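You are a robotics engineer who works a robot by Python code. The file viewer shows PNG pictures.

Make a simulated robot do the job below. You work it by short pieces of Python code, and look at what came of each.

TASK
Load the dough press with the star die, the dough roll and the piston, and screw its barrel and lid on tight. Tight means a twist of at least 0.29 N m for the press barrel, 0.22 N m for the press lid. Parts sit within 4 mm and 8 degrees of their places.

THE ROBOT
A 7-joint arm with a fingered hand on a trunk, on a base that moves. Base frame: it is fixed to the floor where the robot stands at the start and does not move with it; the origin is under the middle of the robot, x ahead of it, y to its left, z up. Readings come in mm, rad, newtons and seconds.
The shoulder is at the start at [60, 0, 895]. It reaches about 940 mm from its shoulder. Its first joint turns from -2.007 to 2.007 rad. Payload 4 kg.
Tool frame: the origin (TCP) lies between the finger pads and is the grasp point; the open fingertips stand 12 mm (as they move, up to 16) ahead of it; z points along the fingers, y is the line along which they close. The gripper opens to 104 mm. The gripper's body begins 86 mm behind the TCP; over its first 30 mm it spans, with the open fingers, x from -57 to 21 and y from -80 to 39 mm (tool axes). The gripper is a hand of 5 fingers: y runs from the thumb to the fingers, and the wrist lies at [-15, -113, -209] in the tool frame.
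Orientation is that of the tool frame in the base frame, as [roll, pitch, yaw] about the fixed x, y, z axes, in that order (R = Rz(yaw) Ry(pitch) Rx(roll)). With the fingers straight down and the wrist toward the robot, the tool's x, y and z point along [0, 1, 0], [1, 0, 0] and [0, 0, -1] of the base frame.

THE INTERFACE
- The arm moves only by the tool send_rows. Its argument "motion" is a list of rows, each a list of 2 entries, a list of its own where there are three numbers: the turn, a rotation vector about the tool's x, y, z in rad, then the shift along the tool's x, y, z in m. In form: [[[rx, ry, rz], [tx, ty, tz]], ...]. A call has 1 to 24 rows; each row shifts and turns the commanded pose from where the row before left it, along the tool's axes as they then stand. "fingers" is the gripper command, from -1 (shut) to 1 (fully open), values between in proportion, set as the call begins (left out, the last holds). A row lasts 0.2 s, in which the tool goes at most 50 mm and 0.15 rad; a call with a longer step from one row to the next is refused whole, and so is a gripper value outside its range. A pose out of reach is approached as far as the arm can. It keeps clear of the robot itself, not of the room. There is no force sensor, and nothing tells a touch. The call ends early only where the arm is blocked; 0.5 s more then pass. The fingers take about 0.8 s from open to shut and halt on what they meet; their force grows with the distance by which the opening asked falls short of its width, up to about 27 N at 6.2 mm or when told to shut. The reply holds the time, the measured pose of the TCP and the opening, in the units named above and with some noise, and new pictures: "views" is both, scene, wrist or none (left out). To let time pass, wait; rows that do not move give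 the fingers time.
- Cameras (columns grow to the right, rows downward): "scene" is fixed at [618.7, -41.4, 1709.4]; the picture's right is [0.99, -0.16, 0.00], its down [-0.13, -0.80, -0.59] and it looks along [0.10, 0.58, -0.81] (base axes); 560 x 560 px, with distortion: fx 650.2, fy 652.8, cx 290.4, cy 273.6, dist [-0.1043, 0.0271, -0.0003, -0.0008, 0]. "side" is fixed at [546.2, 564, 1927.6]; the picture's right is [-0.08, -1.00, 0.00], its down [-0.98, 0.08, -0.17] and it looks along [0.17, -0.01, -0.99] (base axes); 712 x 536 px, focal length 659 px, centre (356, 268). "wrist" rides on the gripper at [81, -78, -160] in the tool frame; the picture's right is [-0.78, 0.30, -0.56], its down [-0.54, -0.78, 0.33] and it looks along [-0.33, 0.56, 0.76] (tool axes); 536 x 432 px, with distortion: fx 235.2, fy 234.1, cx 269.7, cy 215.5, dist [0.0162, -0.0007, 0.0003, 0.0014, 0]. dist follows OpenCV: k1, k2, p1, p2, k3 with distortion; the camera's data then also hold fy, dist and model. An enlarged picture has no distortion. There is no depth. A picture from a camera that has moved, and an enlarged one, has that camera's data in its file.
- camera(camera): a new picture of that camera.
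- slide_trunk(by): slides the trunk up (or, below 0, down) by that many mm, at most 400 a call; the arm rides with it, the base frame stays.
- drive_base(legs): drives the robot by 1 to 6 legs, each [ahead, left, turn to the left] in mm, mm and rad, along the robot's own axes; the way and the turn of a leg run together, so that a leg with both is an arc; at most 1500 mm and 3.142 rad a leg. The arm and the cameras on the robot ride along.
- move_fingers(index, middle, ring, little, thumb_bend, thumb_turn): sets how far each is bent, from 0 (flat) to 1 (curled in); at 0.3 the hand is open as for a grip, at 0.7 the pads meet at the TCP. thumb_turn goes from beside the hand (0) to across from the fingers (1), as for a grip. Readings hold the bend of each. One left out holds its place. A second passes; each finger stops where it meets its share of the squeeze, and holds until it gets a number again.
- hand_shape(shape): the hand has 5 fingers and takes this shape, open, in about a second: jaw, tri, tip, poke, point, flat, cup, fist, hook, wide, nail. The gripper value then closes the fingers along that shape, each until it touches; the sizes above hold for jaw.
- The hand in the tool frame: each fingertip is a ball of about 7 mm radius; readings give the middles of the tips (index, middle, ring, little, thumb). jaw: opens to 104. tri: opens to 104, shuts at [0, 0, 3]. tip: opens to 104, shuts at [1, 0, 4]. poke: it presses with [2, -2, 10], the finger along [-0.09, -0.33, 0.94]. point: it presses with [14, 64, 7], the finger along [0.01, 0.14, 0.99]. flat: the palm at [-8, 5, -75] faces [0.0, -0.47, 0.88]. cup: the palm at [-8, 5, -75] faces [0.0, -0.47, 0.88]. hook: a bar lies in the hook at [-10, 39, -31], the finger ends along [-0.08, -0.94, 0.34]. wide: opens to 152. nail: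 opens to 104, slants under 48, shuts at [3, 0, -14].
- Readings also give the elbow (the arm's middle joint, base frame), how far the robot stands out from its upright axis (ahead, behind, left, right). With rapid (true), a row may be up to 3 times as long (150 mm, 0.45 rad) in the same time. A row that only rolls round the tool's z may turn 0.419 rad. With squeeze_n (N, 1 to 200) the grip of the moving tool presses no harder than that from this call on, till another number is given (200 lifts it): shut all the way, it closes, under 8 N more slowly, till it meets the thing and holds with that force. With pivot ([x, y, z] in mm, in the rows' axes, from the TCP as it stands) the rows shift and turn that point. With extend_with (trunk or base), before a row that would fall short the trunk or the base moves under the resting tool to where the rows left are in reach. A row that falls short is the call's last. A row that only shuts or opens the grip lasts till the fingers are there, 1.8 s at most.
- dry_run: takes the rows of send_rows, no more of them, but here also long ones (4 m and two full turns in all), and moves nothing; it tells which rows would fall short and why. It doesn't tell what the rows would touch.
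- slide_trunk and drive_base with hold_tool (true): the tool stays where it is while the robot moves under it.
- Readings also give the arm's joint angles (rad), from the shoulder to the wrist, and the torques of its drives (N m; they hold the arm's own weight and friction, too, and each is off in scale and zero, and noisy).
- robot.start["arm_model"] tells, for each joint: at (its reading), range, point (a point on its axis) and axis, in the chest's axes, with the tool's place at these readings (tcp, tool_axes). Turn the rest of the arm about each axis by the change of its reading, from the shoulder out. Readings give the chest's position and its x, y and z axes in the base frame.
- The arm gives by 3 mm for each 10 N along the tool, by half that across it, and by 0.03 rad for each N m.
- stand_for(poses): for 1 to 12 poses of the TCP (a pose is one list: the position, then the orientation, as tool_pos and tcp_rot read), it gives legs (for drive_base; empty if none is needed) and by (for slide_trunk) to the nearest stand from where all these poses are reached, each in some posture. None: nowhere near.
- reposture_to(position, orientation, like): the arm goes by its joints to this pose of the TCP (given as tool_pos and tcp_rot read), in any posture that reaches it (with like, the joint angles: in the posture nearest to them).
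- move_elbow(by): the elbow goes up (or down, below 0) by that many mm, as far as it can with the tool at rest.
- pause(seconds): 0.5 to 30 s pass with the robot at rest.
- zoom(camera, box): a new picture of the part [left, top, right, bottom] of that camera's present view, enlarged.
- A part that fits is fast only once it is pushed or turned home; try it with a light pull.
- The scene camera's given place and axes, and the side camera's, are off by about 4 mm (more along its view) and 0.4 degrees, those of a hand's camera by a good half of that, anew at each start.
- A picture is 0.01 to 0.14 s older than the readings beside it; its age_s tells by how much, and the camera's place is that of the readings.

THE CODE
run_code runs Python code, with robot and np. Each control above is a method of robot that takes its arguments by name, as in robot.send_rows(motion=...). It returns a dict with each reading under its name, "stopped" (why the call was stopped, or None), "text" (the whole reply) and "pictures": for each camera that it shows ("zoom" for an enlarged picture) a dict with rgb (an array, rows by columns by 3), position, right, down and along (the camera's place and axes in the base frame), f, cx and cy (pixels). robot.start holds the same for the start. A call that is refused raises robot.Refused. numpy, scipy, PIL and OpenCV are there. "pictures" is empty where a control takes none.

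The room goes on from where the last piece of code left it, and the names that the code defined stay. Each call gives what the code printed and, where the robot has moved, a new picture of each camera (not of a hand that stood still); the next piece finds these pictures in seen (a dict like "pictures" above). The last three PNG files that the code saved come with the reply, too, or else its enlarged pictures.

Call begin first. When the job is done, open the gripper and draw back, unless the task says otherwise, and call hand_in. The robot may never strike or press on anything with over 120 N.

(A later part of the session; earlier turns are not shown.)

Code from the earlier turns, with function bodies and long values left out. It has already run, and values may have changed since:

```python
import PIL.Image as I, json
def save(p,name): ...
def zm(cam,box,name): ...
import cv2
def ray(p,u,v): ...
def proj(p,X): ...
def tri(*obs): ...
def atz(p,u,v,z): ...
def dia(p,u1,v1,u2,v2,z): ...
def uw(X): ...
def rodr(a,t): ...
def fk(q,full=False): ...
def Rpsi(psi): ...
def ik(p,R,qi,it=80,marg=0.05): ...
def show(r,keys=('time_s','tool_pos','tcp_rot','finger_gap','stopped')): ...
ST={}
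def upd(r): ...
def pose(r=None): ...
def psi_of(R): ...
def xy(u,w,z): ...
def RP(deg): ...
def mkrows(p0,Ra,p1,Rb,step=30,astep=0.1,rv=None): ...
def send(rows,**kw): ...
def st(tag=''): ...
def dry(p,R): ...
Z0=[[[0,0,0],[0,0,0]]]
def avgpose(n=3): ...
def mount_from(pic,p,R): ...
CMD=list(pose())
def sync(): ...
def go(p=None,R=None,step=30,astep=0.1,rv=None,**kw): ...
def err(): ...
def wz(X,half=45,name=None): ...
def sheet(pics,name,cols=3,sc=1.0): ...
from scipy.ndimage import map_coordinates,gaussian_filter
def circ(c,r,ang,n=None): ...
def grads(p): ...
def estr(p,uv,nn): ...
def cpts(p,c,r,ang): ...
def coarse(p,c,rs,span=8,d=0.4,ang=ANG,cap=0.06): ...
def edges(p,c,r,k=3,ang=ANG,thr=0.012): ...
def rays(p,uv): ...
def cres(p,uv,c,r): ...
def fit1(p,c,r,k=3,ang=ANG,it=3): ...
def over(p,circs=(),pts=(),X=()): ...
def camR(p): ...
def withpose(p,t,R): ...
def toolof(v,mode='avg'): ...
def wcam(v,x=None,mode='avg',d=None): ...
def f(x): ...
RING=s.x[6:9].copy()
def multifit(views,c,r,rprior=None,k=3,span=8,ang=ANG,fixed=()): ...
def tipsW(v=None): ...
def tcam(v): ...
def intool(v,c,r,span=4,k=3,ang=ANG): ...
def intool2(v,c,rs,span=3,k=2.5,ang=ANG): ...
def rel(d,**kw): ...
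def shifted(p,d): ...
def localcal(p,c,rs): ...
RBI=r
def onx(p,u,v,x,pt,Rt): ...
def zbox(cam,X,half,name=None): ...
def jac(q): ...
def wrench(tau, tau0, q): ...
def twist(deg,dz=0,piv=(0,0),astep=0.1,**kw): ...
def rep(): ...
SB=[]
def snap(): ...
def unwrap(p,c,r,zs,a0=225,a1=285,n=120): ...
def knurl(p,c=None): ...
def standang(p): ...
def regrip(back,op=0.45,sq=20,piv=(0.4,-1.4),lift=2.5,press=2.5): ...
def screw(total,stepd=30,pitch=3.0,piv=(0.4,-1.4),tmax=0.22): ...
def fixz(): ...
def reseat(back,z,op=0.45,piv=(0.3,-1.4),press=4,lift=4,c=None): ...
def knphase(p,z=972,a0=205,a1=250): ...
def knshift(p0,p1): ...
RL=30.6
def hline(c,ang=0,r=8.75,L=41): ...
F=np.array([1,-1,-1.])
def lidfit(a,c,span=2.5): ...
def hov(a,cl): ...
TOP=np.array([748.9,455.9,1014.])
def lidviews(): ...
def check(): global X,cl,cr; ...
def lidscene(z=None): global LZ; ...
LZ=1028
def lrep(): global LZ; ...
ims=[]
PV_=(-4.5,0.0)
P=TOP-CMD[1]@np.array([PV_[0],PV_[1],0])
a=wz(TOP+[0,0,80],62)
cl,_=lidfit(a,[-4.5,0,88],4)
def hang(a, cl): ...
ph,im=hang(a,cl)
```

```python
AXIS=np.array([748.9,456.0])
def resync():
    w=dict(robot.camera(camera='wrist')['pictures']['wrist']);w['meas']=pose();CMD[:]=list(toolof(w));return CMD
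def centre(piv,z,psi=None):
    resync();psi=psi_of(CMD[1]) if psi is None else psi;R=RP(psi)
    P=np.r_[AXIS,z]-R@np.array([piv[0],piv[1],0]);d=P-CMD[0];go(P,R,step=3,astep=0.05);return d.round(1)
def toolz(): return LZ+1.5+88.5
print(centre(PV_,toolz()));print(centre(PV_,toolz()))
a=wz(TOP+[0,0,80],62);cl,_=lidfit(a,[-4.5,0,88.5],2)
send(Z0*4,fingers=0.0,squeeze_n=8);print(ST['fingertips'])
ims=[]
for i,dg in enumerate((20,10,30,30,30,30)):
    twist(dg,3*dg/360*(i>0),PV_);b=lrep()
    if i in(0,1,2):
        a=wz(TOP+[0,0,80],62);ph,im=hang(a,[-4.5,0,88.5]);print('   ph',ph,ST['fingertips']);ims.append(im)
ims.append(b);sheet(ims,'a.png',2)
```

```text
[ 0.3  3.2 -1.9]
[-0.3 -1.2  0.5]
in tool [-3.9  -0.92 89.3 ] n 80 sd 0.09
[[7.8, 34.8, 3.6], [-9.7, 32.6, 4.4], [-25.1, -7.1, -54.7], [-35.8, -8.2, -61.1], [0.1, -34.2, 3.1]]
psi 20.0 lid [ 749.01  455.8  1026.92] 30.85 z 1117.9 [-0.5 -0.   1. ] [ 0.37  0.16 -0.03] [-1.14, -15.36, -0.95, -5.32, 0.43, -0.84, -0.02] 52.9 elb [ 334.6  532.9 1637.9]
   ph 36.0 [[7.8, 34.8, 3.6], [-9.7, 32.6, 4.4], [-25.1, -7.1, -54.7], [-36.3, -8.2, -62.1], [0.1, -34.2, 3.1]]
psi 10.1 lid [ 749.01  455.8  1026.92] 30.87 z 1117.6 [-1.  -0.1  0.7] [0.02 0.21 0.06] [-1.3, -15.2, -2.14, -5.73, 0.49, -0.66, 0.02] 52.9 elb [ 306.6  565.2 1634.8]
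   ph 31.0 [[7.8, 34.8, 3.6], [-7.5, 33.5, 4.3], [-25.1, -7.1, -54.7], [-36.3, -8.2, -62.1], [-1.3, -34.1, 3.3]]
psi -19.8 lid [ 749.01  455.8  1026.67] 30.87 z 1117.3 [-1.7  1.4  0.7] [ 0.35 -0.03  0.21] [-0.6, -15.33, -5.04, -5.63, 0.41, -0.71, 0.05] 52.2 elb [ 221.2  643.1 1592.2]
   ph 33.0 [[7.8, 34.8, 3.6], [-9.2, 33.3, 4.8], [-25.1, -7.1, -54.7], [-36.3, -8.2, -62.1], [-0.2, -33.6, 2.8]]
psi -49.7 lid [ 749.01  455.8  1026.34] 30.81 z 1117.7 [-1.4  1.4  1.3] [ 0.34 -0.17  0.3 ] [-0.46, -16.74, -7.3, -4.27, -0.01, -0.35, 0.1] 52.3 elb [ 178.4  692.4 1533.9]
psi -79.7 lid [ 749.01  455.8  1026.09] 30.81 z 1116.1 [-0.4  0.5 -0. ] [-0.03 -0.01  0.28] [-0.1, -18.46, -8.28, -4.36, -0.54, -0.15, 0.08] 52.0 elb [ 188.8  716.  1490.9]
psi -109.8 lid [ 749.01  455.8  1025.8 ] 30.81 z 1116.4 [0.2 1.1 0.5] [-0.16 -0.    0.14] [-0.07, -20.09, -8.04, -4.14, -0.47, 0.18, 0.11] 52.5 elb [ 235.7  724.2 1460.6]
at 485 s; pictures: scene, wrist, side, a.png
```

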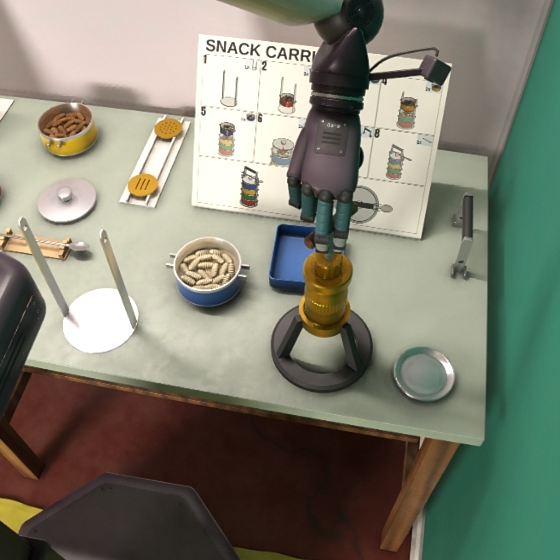

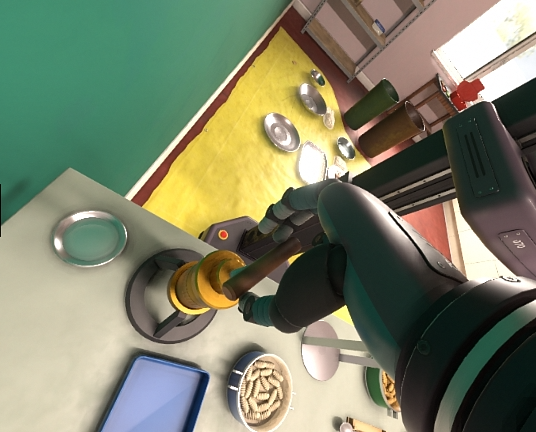

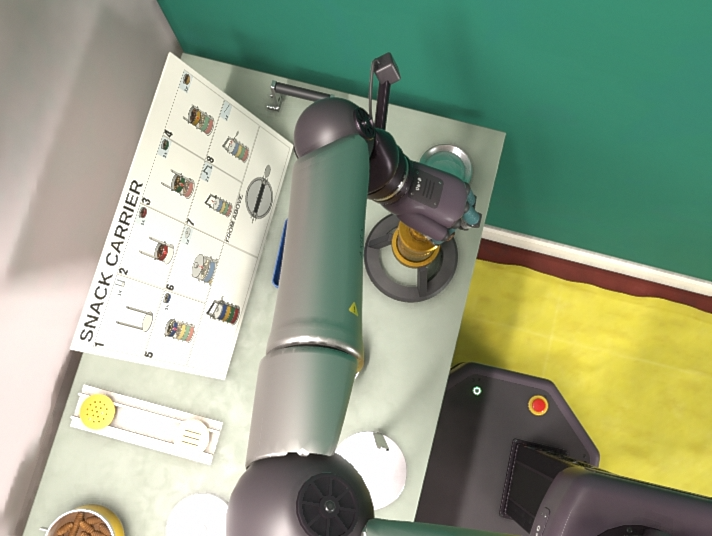

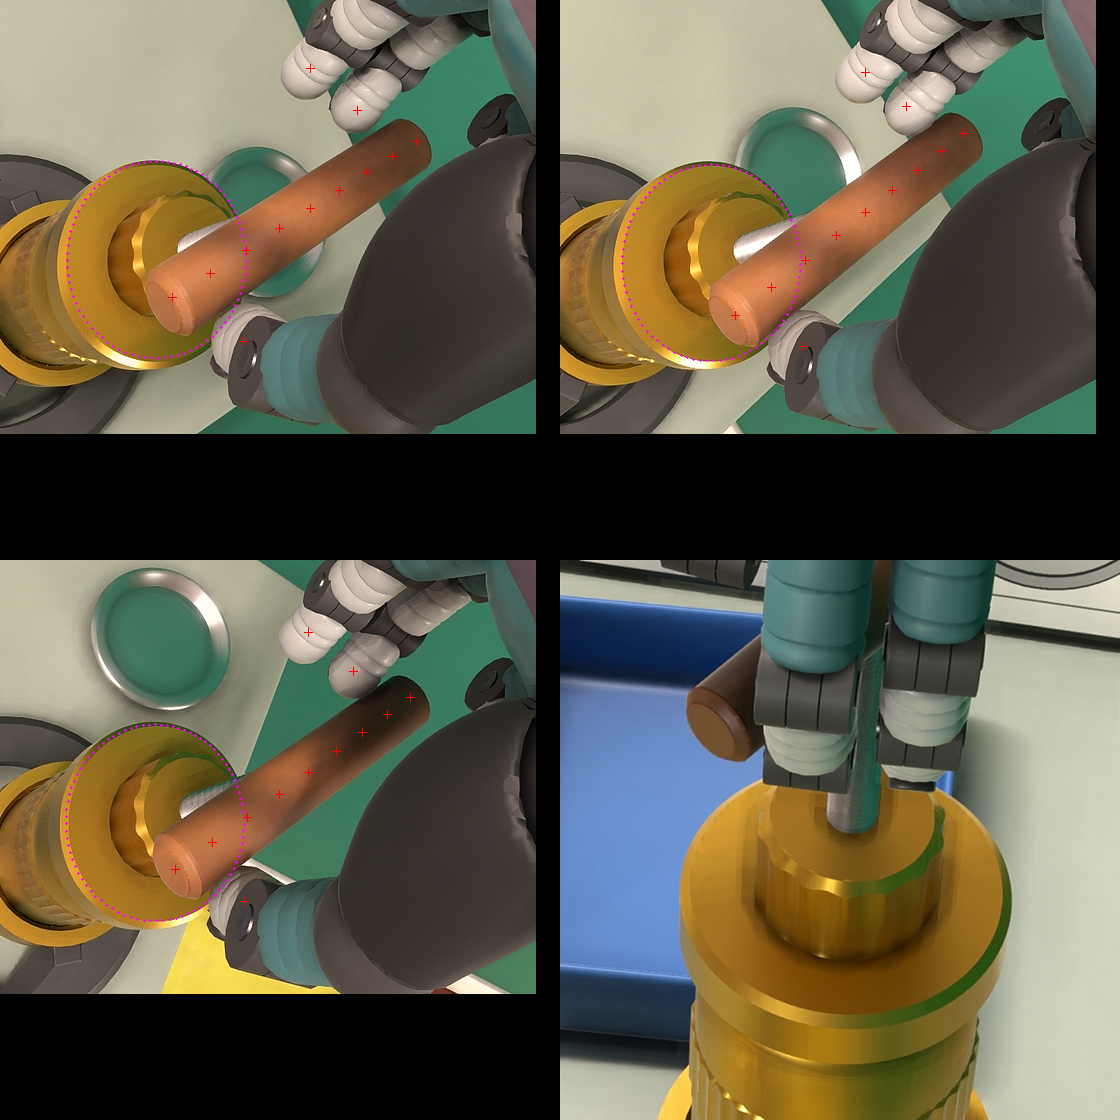

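```python
TL=[]
def stroke(start=88,end=-110,stepd=18):
    twist(-6,0,PV_);send(Z0*4,fingers=1)
    twist(psi_of(CMD[1])-start,0,PV_,astep=0.13)
    print('centre',centre(PV_,toolz(),start),centre(PV_,toolz(),start))
    a=wz(TOP+[0,0,80],62);ph,im=hang(a,[-4.5,0,88.5]);print('ph',ph)
    if not 40<ph<75: I.fromarray(im).save('c.png');return 'handle not where expected'
    send(Z0*4,fingers=0.0,squeeze_n=8)
    n=int(round((start-end)/stepd));y0=None
    for i in range(n):
        twist((start-end)/n,3*stepd/360*(i>0),PV_);b=lrep();lag=err()[1][2];t7=ST['joint torques'][6]
        TL.append((psi_of(pose()[1]),LZ,ST['joint torques'],lag))
        if t7>0.2 or lag>0.75: return 'torque'
    return 'ok'
for k in range(2):
    res=stroke();print(res)
    if res!='ok':break
b=snap();print('stand',standang(b));save(b,'a.png');wz(TOP+[0,0,80],62,'b');
```

```text
centre [ 0.  -1.3 -0.3] [ 0.1  0.1 -0.4]
ph 54.0
psi 70.2 lid [ 749.    455.8  1025.79] 30.84 z 1116.7 [-0.2 -1.2  0.9] [0.07 0.1  0.2 ] [-0.1, -18.06, 1.58, -6.03, 0.8, -0.41, 0.04] 52.0 elb [ 409.6  449.3 1619.4]
psi 52.3 lid [ 748.99  455.8  1025.73] 30.86 z 1115.3 [-0.2  0.5 -0.3] [-0.04 -0.11  0.27] [0.21, -16.77, 2.72, -5.6, 0.61, -0.36, -0.03] 53.0 elb [ 409.2  432.3 1621.6]
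psi 34.4 lid [ 749.    455.8  1025.53] 30.84 z 1116.3 [-0.8  1.1  0.8] [-0.1  -0.46  0.39] [-0.86, -16.82, 0.52, -5.15, 0.49, -0.8, -0.01] 51.7 elb [ 375.9  478.2 1637.8]
psi 16.3 lid [ 749.    455.8  1025.41] 30.84 z 1116.8 [-0.7 -0.3  1.5] [ 0.08 -0.07  0.28] [-1.55, -15.91, -0.73, -6.32, 0.5, -1.0, -0.02] 52.0 elb [ 331.   537.8 1637.1]
psi -1.7 lid [ 749.01  455.8  1025.25] 30.85 z 1116.7 [-0.3  0.1  1.5] [ 0.16 -0.33  0.29] [-1.65, -15.01, -2.7, -6.08, 0.53, -0.91, 0.13] 52.0 elb [ 278.   595.2 1624. ]
psi -19.8 lid [ 749.01  455.8  1025.09] 30.85 z 1117.4 [-1.   0.5  2.4] [ 0.44 -0.12  0.24] [-1.76, -15.37, -5.32, -5.96, 0.42, -0.88, 0.12] 51.3 elb [ 217.9  644.  1588.9]
psi -37.6 lid [ 749.01  455.8  1024.91] 30.84 z 1116.3 [-1.5  2.2  1.4] [ 0.11 -0.04  0.37] [-0.83, -15.84, -6.93, -4.69, 0.01, -0.72, 0.0] 51.3 elb [ 182.3  679.6 1547. ]
psi -55.7 lid [ 749.02  455.8  1024.83] 30.85 z 1116.8 [0.3 0.4 2.1] [ 0.05 -0.24  0.32] [-1.13, -16.61, -8.31, -4.81, -0.12, -0.55, 0.09] 51.8 elb [ 169.   704.8 1506.7]
psi -74.0 lid [ 749.02  455.8  1024.66] 30.83 z 1116.4 [0.9 0.6 1.8] [ 0.08 -0.39  0.04] [0.09, -17.9, -8.87, -4.31, -0.47, -0.4, 0.09] 51.9 elb [ 174.8  720.3 1474.8]
psi -91.7 lid [ 749.01  455.8  1024.46] 30.81 z 1116.0 [1.5 0.9 1.6] [-0.21 -0.11  0.28] [-0.1, -19.25, -8.51, -3.8, -0.77, -0.25, 0.03] 51.5 elb [ 201.3  730.4 1456. ]
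psi -109.9 lid [ 749.02  455.8  1024.31] 30.81 z 1115.9 [0.9 1.1 1.6] [-0.14 -0.13  0.12] [-0.04, -19.89, -8.12, -3.67, -0.55, 0.02, 0.15] 51.2 elb [ 230.3  731.5 1446.9]
ok
centre [-1.2 -0.4 -1.4] [ 1.2 -0.5 -0.9]
ph 55.0
psi 70.2 lid [ 749.    455.8  1024.35] 30.85 z 1113.1 [ 0.1 -0.1 -1.2] [-0.43 -0.09  0.2 ] [-1.09, -17.16, 6.94, -4.64, 0.51, -0.77, 0.05] 51.5 elb [ 475.2  301.3 1538.5]
psi 51.9 lid [ 749.01  455.8  1024.2 ] 30.85 z 1114.6 [0.6 0.4 0.4] [-0.44 -0.23 -0.14] [-1.22, -16.22, 5.14, -5.09, 0.47, -0.81, 0.1] 52.5 elb [ 446.4  357.3 1589.4]
psi 34.1 lid [ 749.    455.8  1024.07] 30.85 z 1114.2 [1.2 0.8 0.2] [-0.22 -0.19  0.1 ] [-1.39, -16.72, 2.77, -5.09, 0.37, -1.01, 0.06] 52.3 elb [ 406.4  432.3 1624.7]
psi 15.9 lid [ 749.    455.8  1023.93] 30.86 z 1114.5 [ 0.4 -0.5  0.6] [-0.23 -0.22 -0.06] [-1.63, -17.08, 0.84, -5.74, 0.35, -0.92, 0.01] 52.3 elb [ 363.5  501.8 1636. ]
psi -1.9 lid [ 749.02  455.8  1023.77] 30.85 z 1113.6 [ 1.7  1.2 -0.1] [-0.59 -0.36  0.07] [-1.03, -15.57, -1.73, -5.87, 0.33, -0.94, 0.12] 52.0 elb [ 301.4  576.7 1630.8]
psi -20.0 lid [ 749.    455.8  1023.58] 30.85 z 1114.3 [0.8 2.  0.7] [-0.38 -0.2  -0.04] [-1.22, -15.77, -6.08, -5.34, 0.3, -0.84, 0.15] 53.4 elb [ 196.   674.3 1563.3]
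psi -37.9 lid [ 749.01  455.8  1023.48] 30.86 z 1113.9 [0.2 0.1 0.5] [-0.53 -0.21  0.08] [-0.45, -16.22, -9.26, -3.69, 0.16, -0.96, 0.13] 52.5 elb [ 130.7  718.7 1465.6]
psi -56.0 lid [ 749.02  455.8  1023.31] 30.84 z 1115.0 [0.7 1.6 1.7] [-0.66 -0.1   0.04] [-0.33, -17.15, -10.16, -3.12, -0.25, -0.84, 0.07] 52.1 elb [ 125.3  733.  1409.4]
psi -73.9 lid [ 749.01  455.8  1023.1 ] 30.81 z 1113.5 [ 2.7 -0.4  0.4] [-0.36 -0.1   0.1 ] [0.3, -17.78, -9.79, -1.9, -0.62, -0.73, 0.07] 53.6 elb [ 144.7  741.7 1385. ]
psi -92.1 lid [ 749.01  455.8  1022.91] 30.82 z 1114.8 [ 2.3 -0.6  1.8] [-0.72 -0.03 -0.06] [0.05, -19.05, -10.18, -1.76, -0.79, -0.39, 0.16] 51.9 elb [ 174.2  742.4 1373.6]
psi -109.8 lid [ 749.02  455.8  1022.76] 30.81 z 1114.3 [2.2 0.4 1.5] [-0.55 -0.41  0.17] [-0.03, -19.88, -9.29, -2.3, -0.81, -0.18, 0.13] 52.0 elb [ 206.3  744.5 1369.9]
ok
stand 0.0
at 545 s; pictures: scene, wrist, side, a.png, b.png
```

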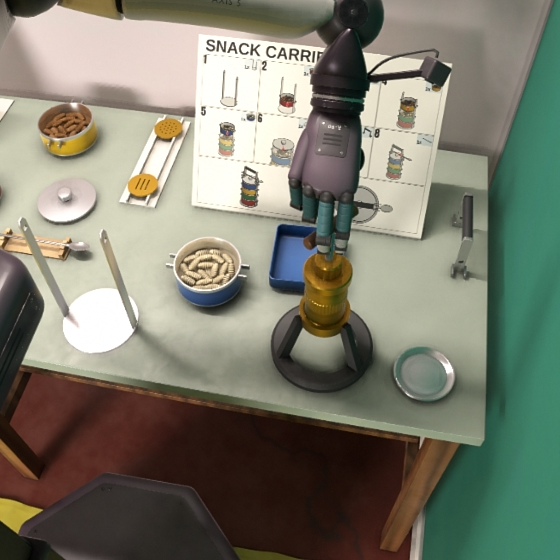

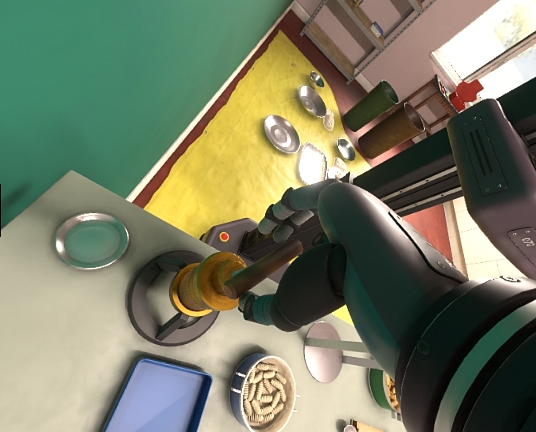

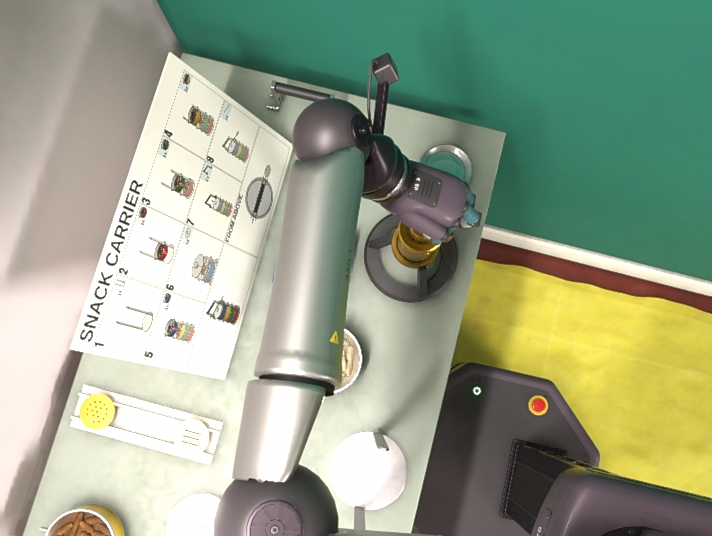

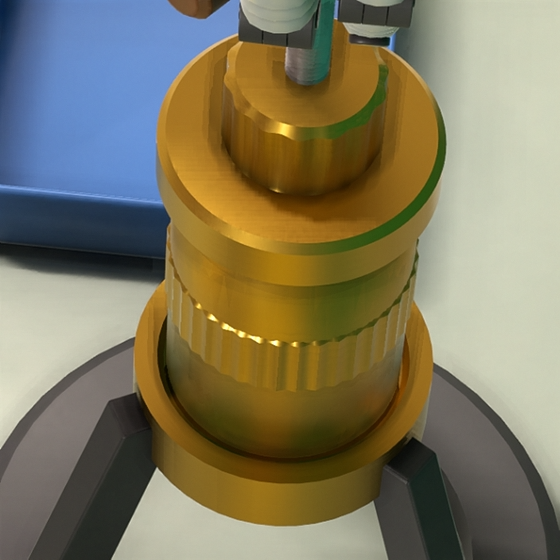

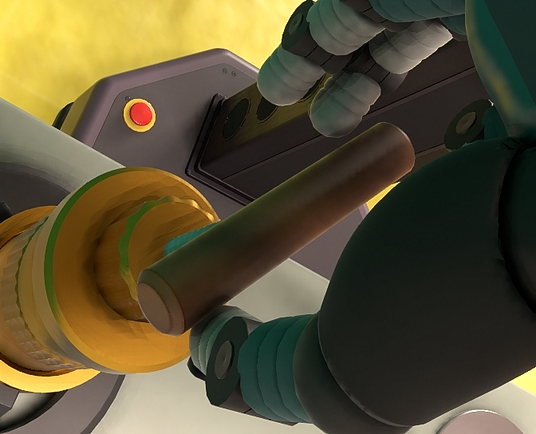

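```python
def stroke(start=88,end=-110,stepd=15):
    twist(-6,0,PV_);send(Z0*4,fingers=1)
    twist(psi_of(CMD[1])-start,0,PV_,astep=0.13)
    if ST['elbow'][2]<1590:
        r=upd(robot.move_elbow(by=float(min(120,1610-ST['elbow'][2]))));print('elbow',uw(ST['elbow']),r['stopped'])
    print('centre',centre(PV_,toolz(),start),centre(PV_,toolz(),start))
    a=wz(TOP+[0,0,80],62);ph,im=hang(a,[-4.5,0,88.5]);print('ph',ph)
    if not 40<ph<75: I.fromarray(im).save('c.png');return 'handle not where expected'
    send(Z0*4,fingers=0.0,squeeze_n=8)
    n=int(round((start-end)/stepd))
    for i in range(n):
        twist((start-end)/n,3*stepd/360*(i>0),PV_);b=lrep();lag=err()[1][2];t7=ST['joint torques'][6]
        TL.append((psi_of(pose()[1]),LZ,ST['joint torques'],lag))
        if t7>0.22 or lag>0.75: return 'torque'
        if ST['elbow'][2]<1280: return 'elbow low'
    return 'ok'
for k in range(2):
    res=stroke();print(res)
    if res!='ok':break
b=snap();print('stand',standang(b));save(b,'a.png');wz(TOP+[0,0,80],62,'b');
```

```text
elbow [ 441.1  450.4 1606.9] None
centre [-2.7 -1.2 -0.4] [ 0.3  0.7 -0.9]
ph 54.0
psi 72.7 lid [ 748.99  455.8  1022.81] 30.86 z 1113.1 [-0.2 -1.2  0.3] [-0.27  0.02 -0.05] [-0.5, -18.34, 2.98, -5.35, 0.69, 0.15, -0.06] 52.3 elb [ 433.   441.  1618.6]
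psi 57.5 lid [ 748.99  455.8  1022.73] 30.85 z 1112.8 [-1.1  0.2  0.2] [-0.06 -0.03 -0.06] [-0.04, -16.4, 3.62, -5.08, 0.58, 0.02, -0.02] 52.6 elb [ 432.   418.8 1616.1]
psi 42.2 lid [ 748.99  455.8  1022.65] 30.85 z 1113.3 [-2.2  0.3  0.8] [-0.03 -0.31 -0.07] [-1.42, -17.6, 2.52, -5.27, 0.5, 0.75, 0.1] 52.1 elb [ 413.5  452.7 1632.1]
psi 27.1 lid [ 748.99  455.8  1022.51] 30.85 z 1111.7 [-1.1 -0.  -0.7] [ 0.05 -0.47  0.04] [-1.17, -16.64, -0.21, -5.15, 0.53, 0.59, 0.01] 51.5 elb [ 358.1  532.9 1640.8]
psi 12.2 lid [ 749.    455.8  1022.45] 30.86 z 1111.1 [-1.4  1.3 -1.2] [ 0.21 -0.17  0.31] [-1.28, -15.75, -2.12, -5.88, 0.52, 0.52, 0.1] 51.7 elb [ 307.3  584.4 1631.3]
psi -3.5 lid [ 749.01  455.8  1022.27] 30.86 z 1113.0 [-2.1 -0.2  0.9] [ 0.1  -0.21 -0.1 ] [-0.25, -16.26, -3.81, -4.92, 0.36, 0.35, 0.03] 51.5 elb [ 263.1  631.  1617.8]
psi -18.6 lid [ 749.    455.8  1022.13] 30.84 z 1111.5 [-0.  -0.2 -0.5] [ 0.19 -0.16  0.01] [-0.41, -15.15, -5.07, -4.35, 0.37, -0.14, 0.04] 52.9 elb [ 233.5  654.7 1598.2]
psi -33.6 lid [ 749.    455.8  1022.01] 30.86 z 1112.5 [-1.4 -0.2  0.6] [ 0.11 -0.04  0.23] [-0.22, -16.61, -4.83, -4.59, 0.08, -0.31, 0.03] 51.9 elb [ 234.7  654.  1593.3]
psi -49.1 lid [ 749.01  455.8  1021.87] 30.86 z 1114.2 [-1.6  1.   2.4] [ 0.16 -0.24 -0.01] [-0.47, -17.95, -4.06, -4.89, -0.03, -0.48, -0.01] 51.4 elb [ 261.   645.9 1597.2]
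psi -64.3 lid [ 749.    455.8  1021.76] 30.85 z 1112.6 [-0.7 -1.2  1. ] [-0.01 -0.19  0.03] [-0.11, -18.33, -2.77, -5.64, -0.27, -0.64, 0.1] 52.0 elb [ 293.7  632.1 1602. ]
psi -79.6 lid [ 749.    455.8  1021.63] 30.85 z 1113.9 [-0.2  0.2  2.4] [-0.34 -0.24 -0.03] [-0.05, -18.79, -1.61, -6.02, -0.25, -0.64, 0.07] 51.9 elb [ 336.7  615.4 1590.6]
psi -94.8 lid [ 749.    455.8  1021.46] 30.84 z 1112.0 [-0.6  0.7  0.6] [-0.01 -0.34  0.01] [-0.38, -20.38, 0.47, -6.15, -0.18, -0.64, 0.0] 51.8 elb [ 373.2  600.  1585.2]
psi -109.9 lid [ 748.99  455.8  1021.37] 30.86 z 1112.7 [1.5 0.2 1.4] [-0.2  -0.29  0.06] [-0.16, -21.29, 1.29, -6.45, -0.08, -0.72, 0.04] 52.1 elb [ 414.9  581.3 1568.8]
ok
elbow [ 441.5  447.2 1608. ] None
centre [ 0.3 -0.5 -0.3] [-0.1 -1.3 -1.4]
ph 53.0
psi 72.7 lid [ 748.98  455.8  1021.36] 30.85 z 1110.7 [ 0.2 -0.8 -0.7] [-0.03  0.01 -0.11] [-0.26, -18.56, 3.33, -4.97, 0.69, 0.07, -0.03] 52.4 elb [ 437.1  432.7 1613.9]
psi 57.4 lid [ 748.98  455.8  1021.27] 30.85 z 1110.9 [-0.  -0.6 -0.3] [ 0.09  0.21 -0.12] [-0.56, -17.24, 3.35, -5.61, 0.51, 0.1, 0.01] 52.2 elb [ 436.7  416.  1618.9]
psi 42.5 lid [ 749.    455.8  1021.13] 30.86 z 1111.9 [-0.3 -0.2  0.8] [0.19 0.05 0.16] [-0.28, -17.87, 1.53, -5.33, 0.46, 0.44, 0.02] 51.5 elb [ 411.2  452.3 1633.8]
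psi 27.1 lid [ 748.98  455.8  1021.04] 30.85 z 1111.1 [-1.  -0.2  0.1] [0.24 0.16 0.04] [0.36, -15.93, -1.13, -5.34, 0.38, 0.25, 0.04] 51.7 elb [ 363.2  527.3 1640.2]
psi 11.9 lid [ 748.99  455.8  1020.92] 30.86 z 1110.6 [ 0.  -0.2 -0.3] [-0.06  0.02  0.03] [-0.43, -16.57, -2.49, -4.86, 0.38, 0.18, 0.03] 52.1 elb [ 315.3  587.  1631. ]
psi -3.2 lid [ 748.99  455.8  1020.77] 30.86 z 1111.8 [-1.2 -1.1  1.1] [ 0.23 -0.05  0.19] [-0.31, -15.98, -3.94, -4.84, 0.36, 0.05, 0.0] 52.0 elb [ 264.   630.8 1614.1]
psi -18.7 lid [ 748.99  455.8  1020.64] 30.83 z 1110.6 [-1.4 -1.2 -0. ] [-0.19  0.16 -0.05] [-0.86, -15.09, -5.27, -4.52, 0.2, -0.25, 0.08] 51.5 elb [ 234.   651.9 1596. ]
psi -33.6 lid [ 748.98  455.8  1020.5 ] 30.85 z 1109.7 [-1.   0.5 -0.8] [0.   0.31 0.28] [-0.25, -16.28, -4.52, -4.35, 0.05, -0.15, -0.02] 53.1 elb [ 230.   658.3 1588.8]
psi -49.0 lid [ 749.   455.8 1020.4] 30.85 z 1110.0 [-0.8 -0.6 -0.4] [0.05 0.35 0.1 ] [-0.17, -16.86, -3.96, -5.39, -0.07, -0.36, 0.09] 52.0 elb [ 250.6  653.3 1595. ]
psi -64.2 lid [ 748.98  455.8  1020.28] 30.85 z 1112.5 [-0.2  0.7  2.3] [-0.09  0.27  0.09] [-0.26, -18.59, -3.82, -5.94, -0.27, -0.54, 0.0] 52.0 elb [ 284.2  640.1 1593.4]
psi -79.7 lid [ 748.98  455.8  1020.13] 30.85 z 1110.5 [-0.2 -0.4  0.4] [-0.12  0.15 -0.15] [-0.24, -18.77, -2.82, -5.76, -0.31, -0.68, 0.0] 53.2 elb [ 322.9  629.8 1593.2]
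psi -94.8 lid [ 748.99  455.8  1020.  ] 30.85 z 1112.0 [-0.8 -0.2  2. ] [-0.2   0.07 -0.04] [0.47, -21.04, -2.08, -5.61, -0.56, -0.65, 0.06] 52.5 elb [ 363.8  612.2 1577.8]
psi -109.8 lid [ 748.99  455.8  1019.85] 30.86 z 1111.2 [-0.1 -0.4  1.3] [-0.23 -0.04  0.18] [0.24, -21.07, 0.07, -6.42, -0.38, -0.87, 0.18] 51.7 elb [ 406.3  587.7 1566.3]
ok
stand 0.0
at 612 s; pictures: scene, wrist, side, a.png, b.png
```

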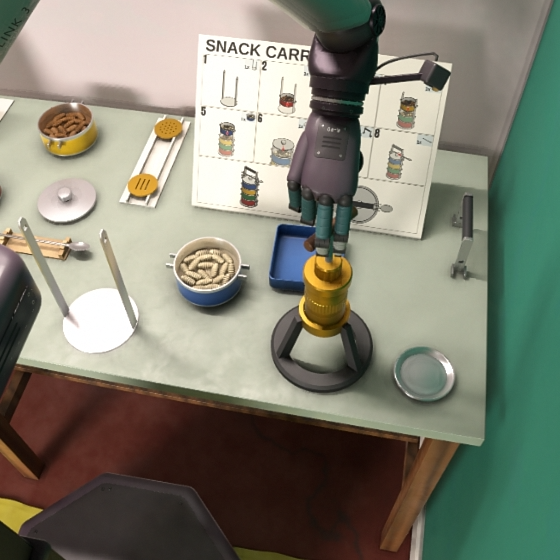

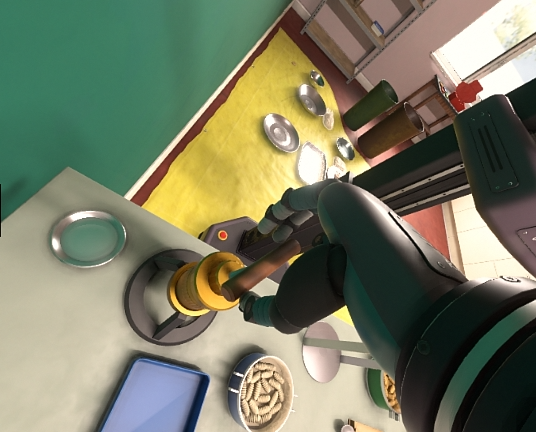

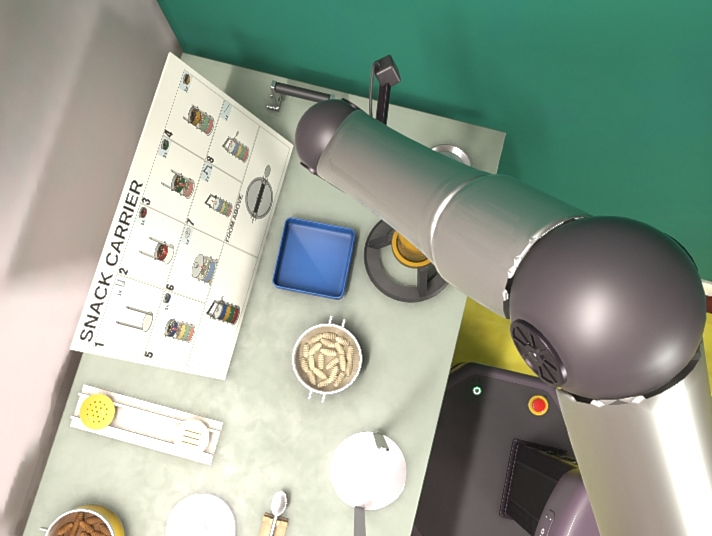

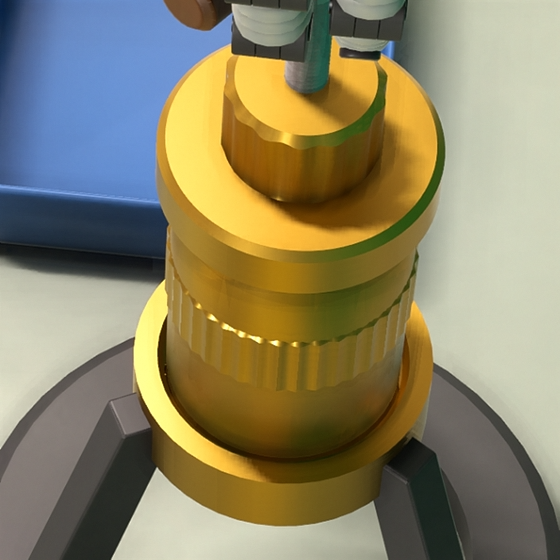

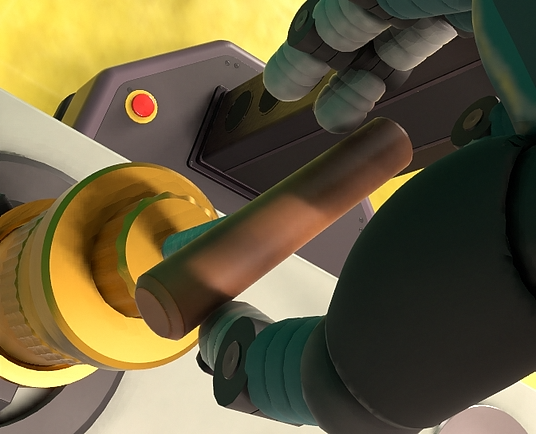

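```python
res=stroke(stepd=10);print(res)
b=snap();print('stand',standang(b));save(b,'a.png');a=wz(TOP+[0,0,80],62);ph,im=hang(a,[-4.5,0,88.5]);print(ph,ST['fingertips']);I.fromarray(im).save('b.png')
```

```text
elbow [ 445.9  442.1 1604.8] None
centre [ 0.6 -0.4 -1.7] [1.2 0.4 1.1]
ph 55.0
psi 78.0 lid [ 748.98  455.8  1019.86] 30.87 z 1111.2 [ 0.9 -0.7  1.4] [-0.01  0.12 -0.05] [-0.87, -18.89, 3.03, -5.43, 0.75, 0.08, 0.04] 52.1 elb [ 442.8  434.6 1609.8]
psi 68.2 lid [ 748.98  455.8  1019.85] 30.87 z 1110.3 [0.2 0.4 0.5] [-0.13  0.24 -0.01] [0.0, -18.2, 3.35, -5.42, 0.75, -0.04, -0.01] 52.4 elb [ 440.8  427.3 1615. ]
psi 58.5 lid [ 748.98  455.8  1019.75] 30.85 z 1109.9 [1.8 1.5 0.2] [0.08 0.42 0.21] [-0.62, -18.17, 3.57, -5.52, 0.4, 0.06, 0.0] 52.9 elb [ 438.8  409.9 1612.5]
psi 48.3 lid [ 748.99  455.8  1019.69] 30.86 z 1109.3 [ 1.1 -0.5 -0.3] [-0.08  0.22 -0.09] [0.45, -16.42, 5.63, -4.49, 0.13, 0.04, 0.03] 52.7 elb [ 463.6  355.8 1588.3]
psi 38.5 lid [ 748.99  455.8  1019.65] 30.87 z 1109.3 [ 2.3  0.5 -0.2] [-0.07 -0.1   0.01] [-0.15, -16.0, 7.32, -3.83, -0.16, -0.15, 0.07] 52.7 elb [ 479.8  315.6 1551.1]
psi 28.5 lid [ 748.99  455.8  1019.58] 30.87 z 1109.6 [ 1.7 -0.2  0.2] [-0.12  0.1  -0.06] [-1.12, -15.86, 6.82, -3.8, -0.19, -0.18, 0.06] 52.2 elb [ 481.2  332.1 1557. ]
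psi 18.6 lid [ 749.    455.8  1019.46] 30.85 z 1110.3 [ 2.6 -0.6  0.9] [ 0.12  0.2  -0.07] [-1.84, -16.01, 6.12, -4.52, -0.16, -0.17, 0.13] 51.7 elb [ 474.9  357.7 1575.6]
psi 8.8 lid [ 749.    455.8  1019.39] 30.85 z 1110.5 [ 1.4 -0.   1.2] [ 0.19 -0.12 -0.02] [-1.68, -15.96, 6.55, -3.8, -0.38, -0.33, 0.07] 52.1 elb [ 477.1  366.4 1573. ]
psi -1.1 lid [ 749.    455.8  1019.32] 30.86 z 1109.9 [1.1 0.  0.7] [-0.06  0.04 -0.03] [-2.02, -16.42, 6.95, -4.9, -0.79, -0.23, 0.15] 51.8 elb [ 477.9  387.  1570.8]
psi -10.4 lid [ 749.    455.8  1019.25] 30.86 z 1111.0 [ 1.2 -0.2  1.9] [ 0.11 -0.05  0.64] [-1.68, -16.38, 7.23, -4.88, -0.51, -0.2, 0.19] 52.7 elb [ 485.8  397.2 1566. ]
psi -20.1 lid [ 749.    455.8  1019.23] 30.87 z 1110.1 [ 1.6 -0.2  1.1] [0.07 0.19 0.8 ] [-1.97, -16.9, 7.39, -5.89, -0.69, -0.32, 0.44] 53.4 elb [ 484.2  415.6 1560.5]
torque
stand 0.0
29.0 [[9.5, 32.7, 3.9], [-8.6, 33.9, 3.2], [-25.1, -7.1, -54.7], [-35.8, -8.1, -62.0], [-1.6, -35.7, 2.8]]
at 642 s; pictures: scene, wrist, side, a.png, b.png
```

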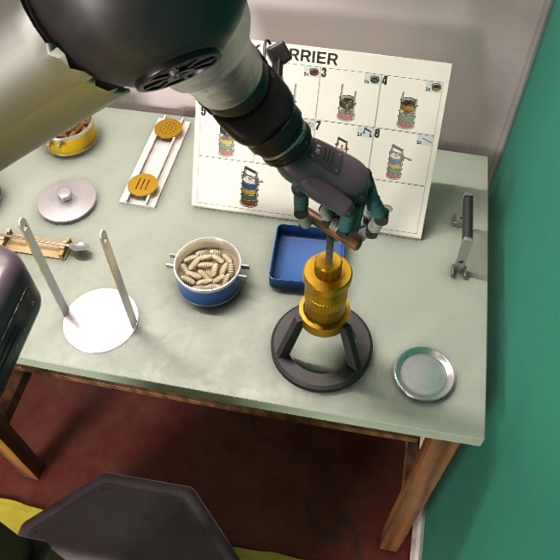

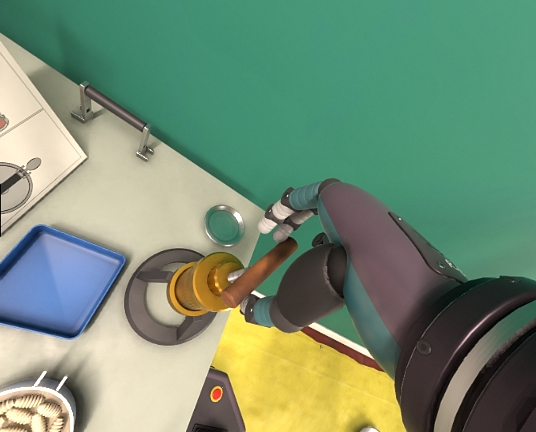

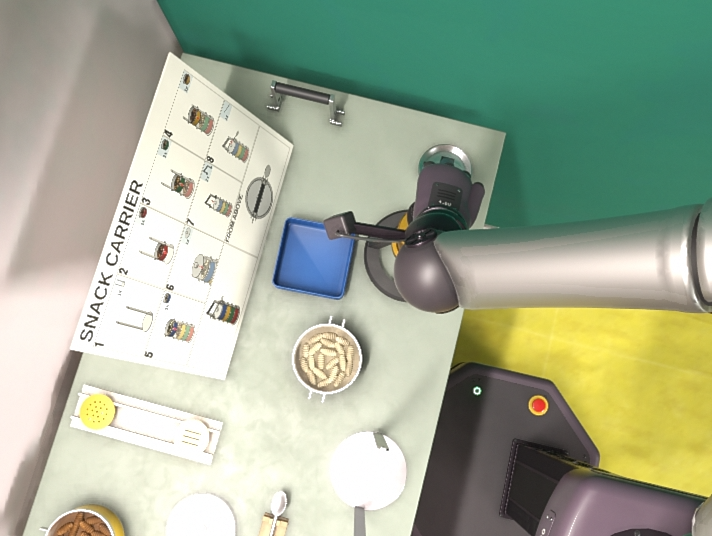

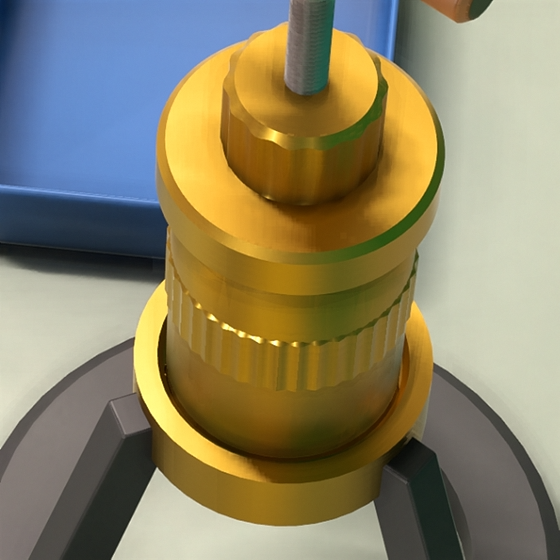

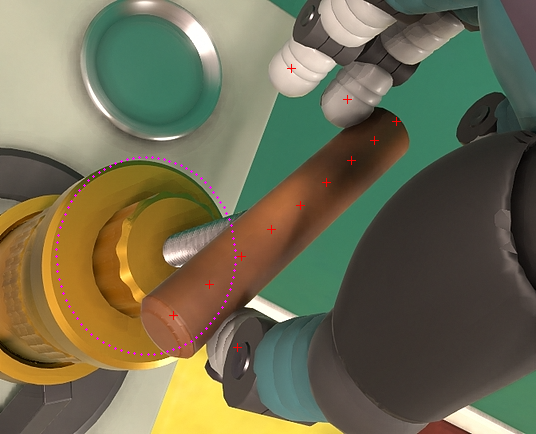

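```python
b0=b
twist(5,0,PV_);lrep();b1=snap();print('stand',standang(b1),ST['fingertips'])
def tavg(n=5): return np.mean([upd(robot.send_rows(motion=Z0))['joint torques'] for _ in range(n)],0)
t1=tavg();q1=ST['joint angles'];l1=err()[1][2];a=wz(TOP+[0,0,80],62);ph,im=hang(a,[-4.5,0,88.5]);print(ph)
twist(-14,0,PV_);send(Z0*4,fingers=1);twist(14,0,PV_);t0=tavg();l0=err()[1][2]
print(t1,t0,'wrench',wrench(t1,t0,q1),'lag',l1,l0,'-> %.2f N m'%(np.radians(l1-l0)/0.03))
lrep();b2=snap();print('stand',standang(b2),'barrel turned',knshift(b0,b2))
sheet([b0,b2],'a.png',2);I.fromarray(im).save('b.png')
```

```text
psi -25.1 lid [ 749.    455.8  1019.16] 30.87 z 1111.5 [ 2.1 -0.7  2.5] [-0.32 -0.01  0.82] [-1.8, -17.05, 7.54, -5.68, -0.65, -0.13, 0.5] 52.0 elb [ 490.2  425.3 1555.5]
stand 0.0 [[9.5, 32.7, 3.9], [-7.8, 34.2, 4.0], [-25.1, -7.1, -54.7], [-35.8, -8.1, -62.0], [-1.6, -35.7, 2.8]]
31.0
[ -2.004 -17.446   8.332  -5.892  -0.992   0.126   0.506] [ -0.736 -17.562   6.102  -3.984  -0.418  -0.592   0.024] wrench [ 6.64  0.61  0.25 -0.12 -0.21  0.46] lag 0.7 -0.04 -> 0.43 N m
psi -25.9 lid [ 749.    455.8  1019.15] 30.87 z 1110.0 [1.1 1.1 1. ] [-0.09  0.21 -0.04] [-1.08, -17.05, 6.14, -3.86, -0.4, -0.54, 0.0] 97.5 elb [ 488.8  422.8 1553.7]
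stand -0.1 barrel turned 0.4
at 656 s; pictures: scene, wrist, side, a.png, b.png
```

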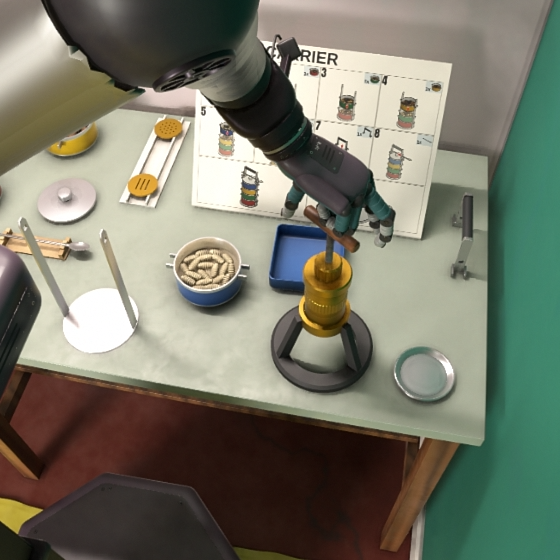

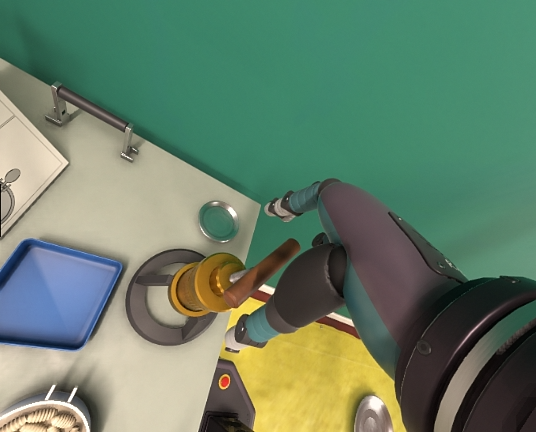

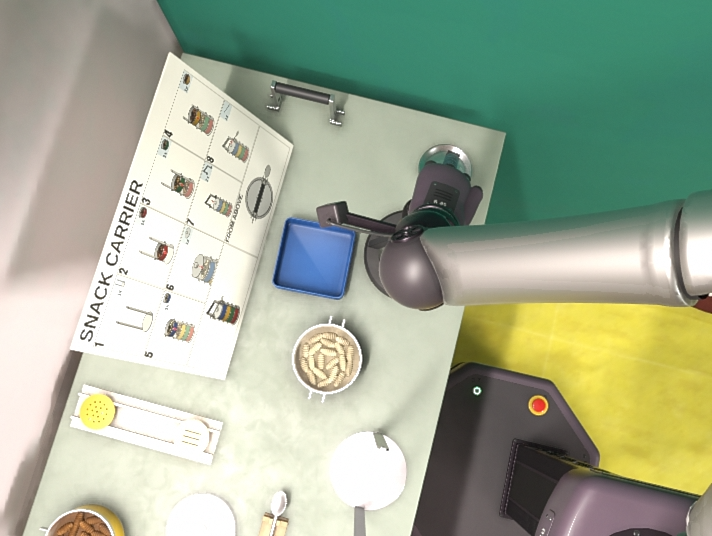

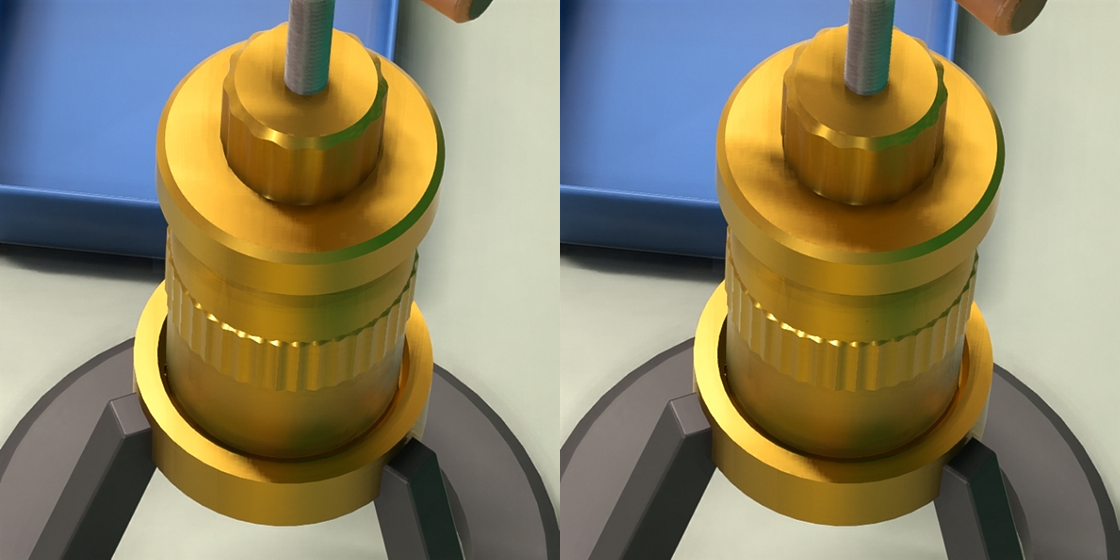

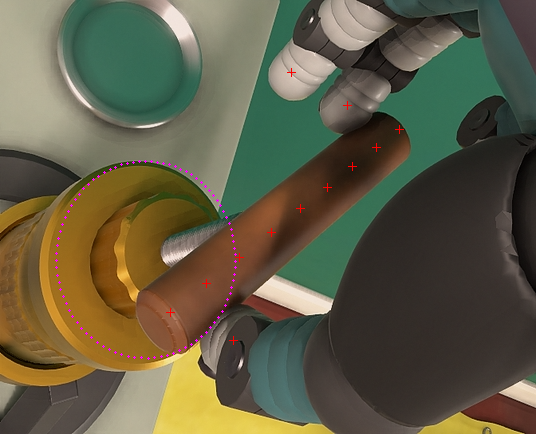

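```python
print(len(SB))
def rimz(p,z):
    ang=np.radians(np.linspace(170,330,120));best=[]
    zs=np.arange(z-2,z+2,0.05)
    for zz in zs:
        uv,nn=cpts(p,np.array([748.9,455.8,zz]),RBI,ang);best.append(np.minimum(estr(p,uv,nn),0.2).mean())
    return zs[np.argmax(gaussian_filter(np.array(best),2))].round(2),round(max(best),3)
for i in range(36,53): print(i,rimz(SB[i],1013.3),knurl(SB[i]))
```

```text
57
36 (np.float64(1011.3), np.float64(0.096)) (np.float64(979.2), np.float64(982.1))
37 (np.float64(1014.15), np.float64(0.085)) (np.float64(972.7), np.float64(993.8))
38 (np.float64(1014.35), np.float64(0.066)) (np.float64(965.0), np.float64(993.4))
39 (np.float64(1011.3), np.float64(0.064)) (np.float64(955.4), np.float64(988.0))
40 (np.float64(1011.3), np.float64(0.041)) (np.float64(973.3), np.float64(969.4))
41 (np.float64(1013.75), np.float64(0.06)) (np.float64(959.7), np.float64(983.8))
42 (np.float64(1014.25), np.float64(0.061)) (np.float64(959.5), np.float64(985.7))
43 (np.float64(1014.05), np.float64(0.09)) (np.float64(959.3), np.float64(981.3))
44 (np.float64(1013.5), np.float64(0.11)) (np.float64(959.3), np.float64(997.9))
45 (np.float64(1013.95), np.float64(0.058)) (np.float64(971.5), np.float64(996.7))
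46 (np.float64(1013.75), np.float64(0.133)) (np.float64(959.3), np.float64(996.6))
47 (np.float64(1014.15), np.float64(0.144)) (np.float64(966.4), np.float64(997.0))
48 (np.float64(1013.35), np.float64(0.128)) (np.float64(967.1), np.float64(978.9))
49 (np.float64(1013.25), np.float64(0.114)) (np.float64(967.2), np.float64(979.8))
50 (np.float64(1013.2), np.float64(0.093)) (np.float64(959.2), np.float64(971.3))
51 (np.float64(1013.7), np.float64(0.2)) (np.float64(959.3), np.float64(981.1))
52 (np.float64(1015.25), np.float64(0.048)) (np.float64(978.1), np.float64(981.0))
at 656 s; pictures: none, as the robot has not moved
```

```python
zs=np.arange(1001,1013,0.02)
def thr(p,a0,a1):
    u=unwrap(p,RING,28.7,zs,a0,a1,60).mean(1);return u-gaussian_filter(u,45)
for a0,a1 in ((222,245),(262,285)):
    ref=thr(SB[51],a0,a1);o=[]
    for i in list(range(29,35))+list(range(42,52)):
        t=thr(SB[i],a0,a1);sh=np.arange(-55,90);cc=[np.corrcoef(np.roll(ref,s_)[100:-100],t[100:-100])[0,1] for s_ in sh];o.append((i,round(sh[np.argmax(cc)]*0.02,2),round(float(max(cc)),2)))
    print([(a_,float(b_),c_) for a_,b_,c_ in o])
print([(round(float(t[0])),float(t[1]),t[2][6],float(t[3])) for t in TL[-11:]])
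sheet([SB[i] for i in (43,44,46,51)],'a.png',2,0.9)
```

```text
[(29, 1.78, 0.83), (30, -1.1, 0.05), (31, 1.46, 0.85), (32, 1.5, 1.0), (33, 1.38, 1.0), (34, 1.26, 1.0), (42, 1.16, 0.62), (43, 0.4, 0.19), (44, 0.08, 1.0), (45, -0.04, 0.33), (46, 0.0, 1.0), (47, -0.02, 1.0), (48, -0.04, 1.0), (49, -0.04, 1.0), (50, -0.04, 1.0), (51, 0.0, 1.0)]
[(29, 1.78, 0.92), (30, 1.76, 0.98), (31, 1.62, 0.98), (32, 1.52, 0.99), (33, 1.38, 0.99), (34, 1.22, 0.94), (42, 0.24, 0.93), (43, 0.12, 0.97), (44, -0.06, 0.95), (45, 0.0, 0.97), (46, -0.04, 0.95), (47, 0.04, 0.63), (48, 1.78, 0.12), (49, -1.1, 0.36), (50, -0.14, 0.83), (51, 0.0, 1.0)]
[(78, 1019.86, 0.04, -0.05), (68, 1019.85, -0.01, -0.01), (59, 1019.75, 0.0, 0.21), (48, 1019.69, 0.03, -0.09), (39, 1019.65, 0.07, 0.01), (29, 1019.58, 0.06, -0.06), (19, 1019.46, 0.13, -0.07), (9, 1019.39, 0.07, -0.02), (-1, 1019.32, 0.15, -0.03), (-10, 1019.25, 0.19, 0.64), (-20, 1019.23, 0.44, 0.8)]
at 656 s; pictures: a.png
```

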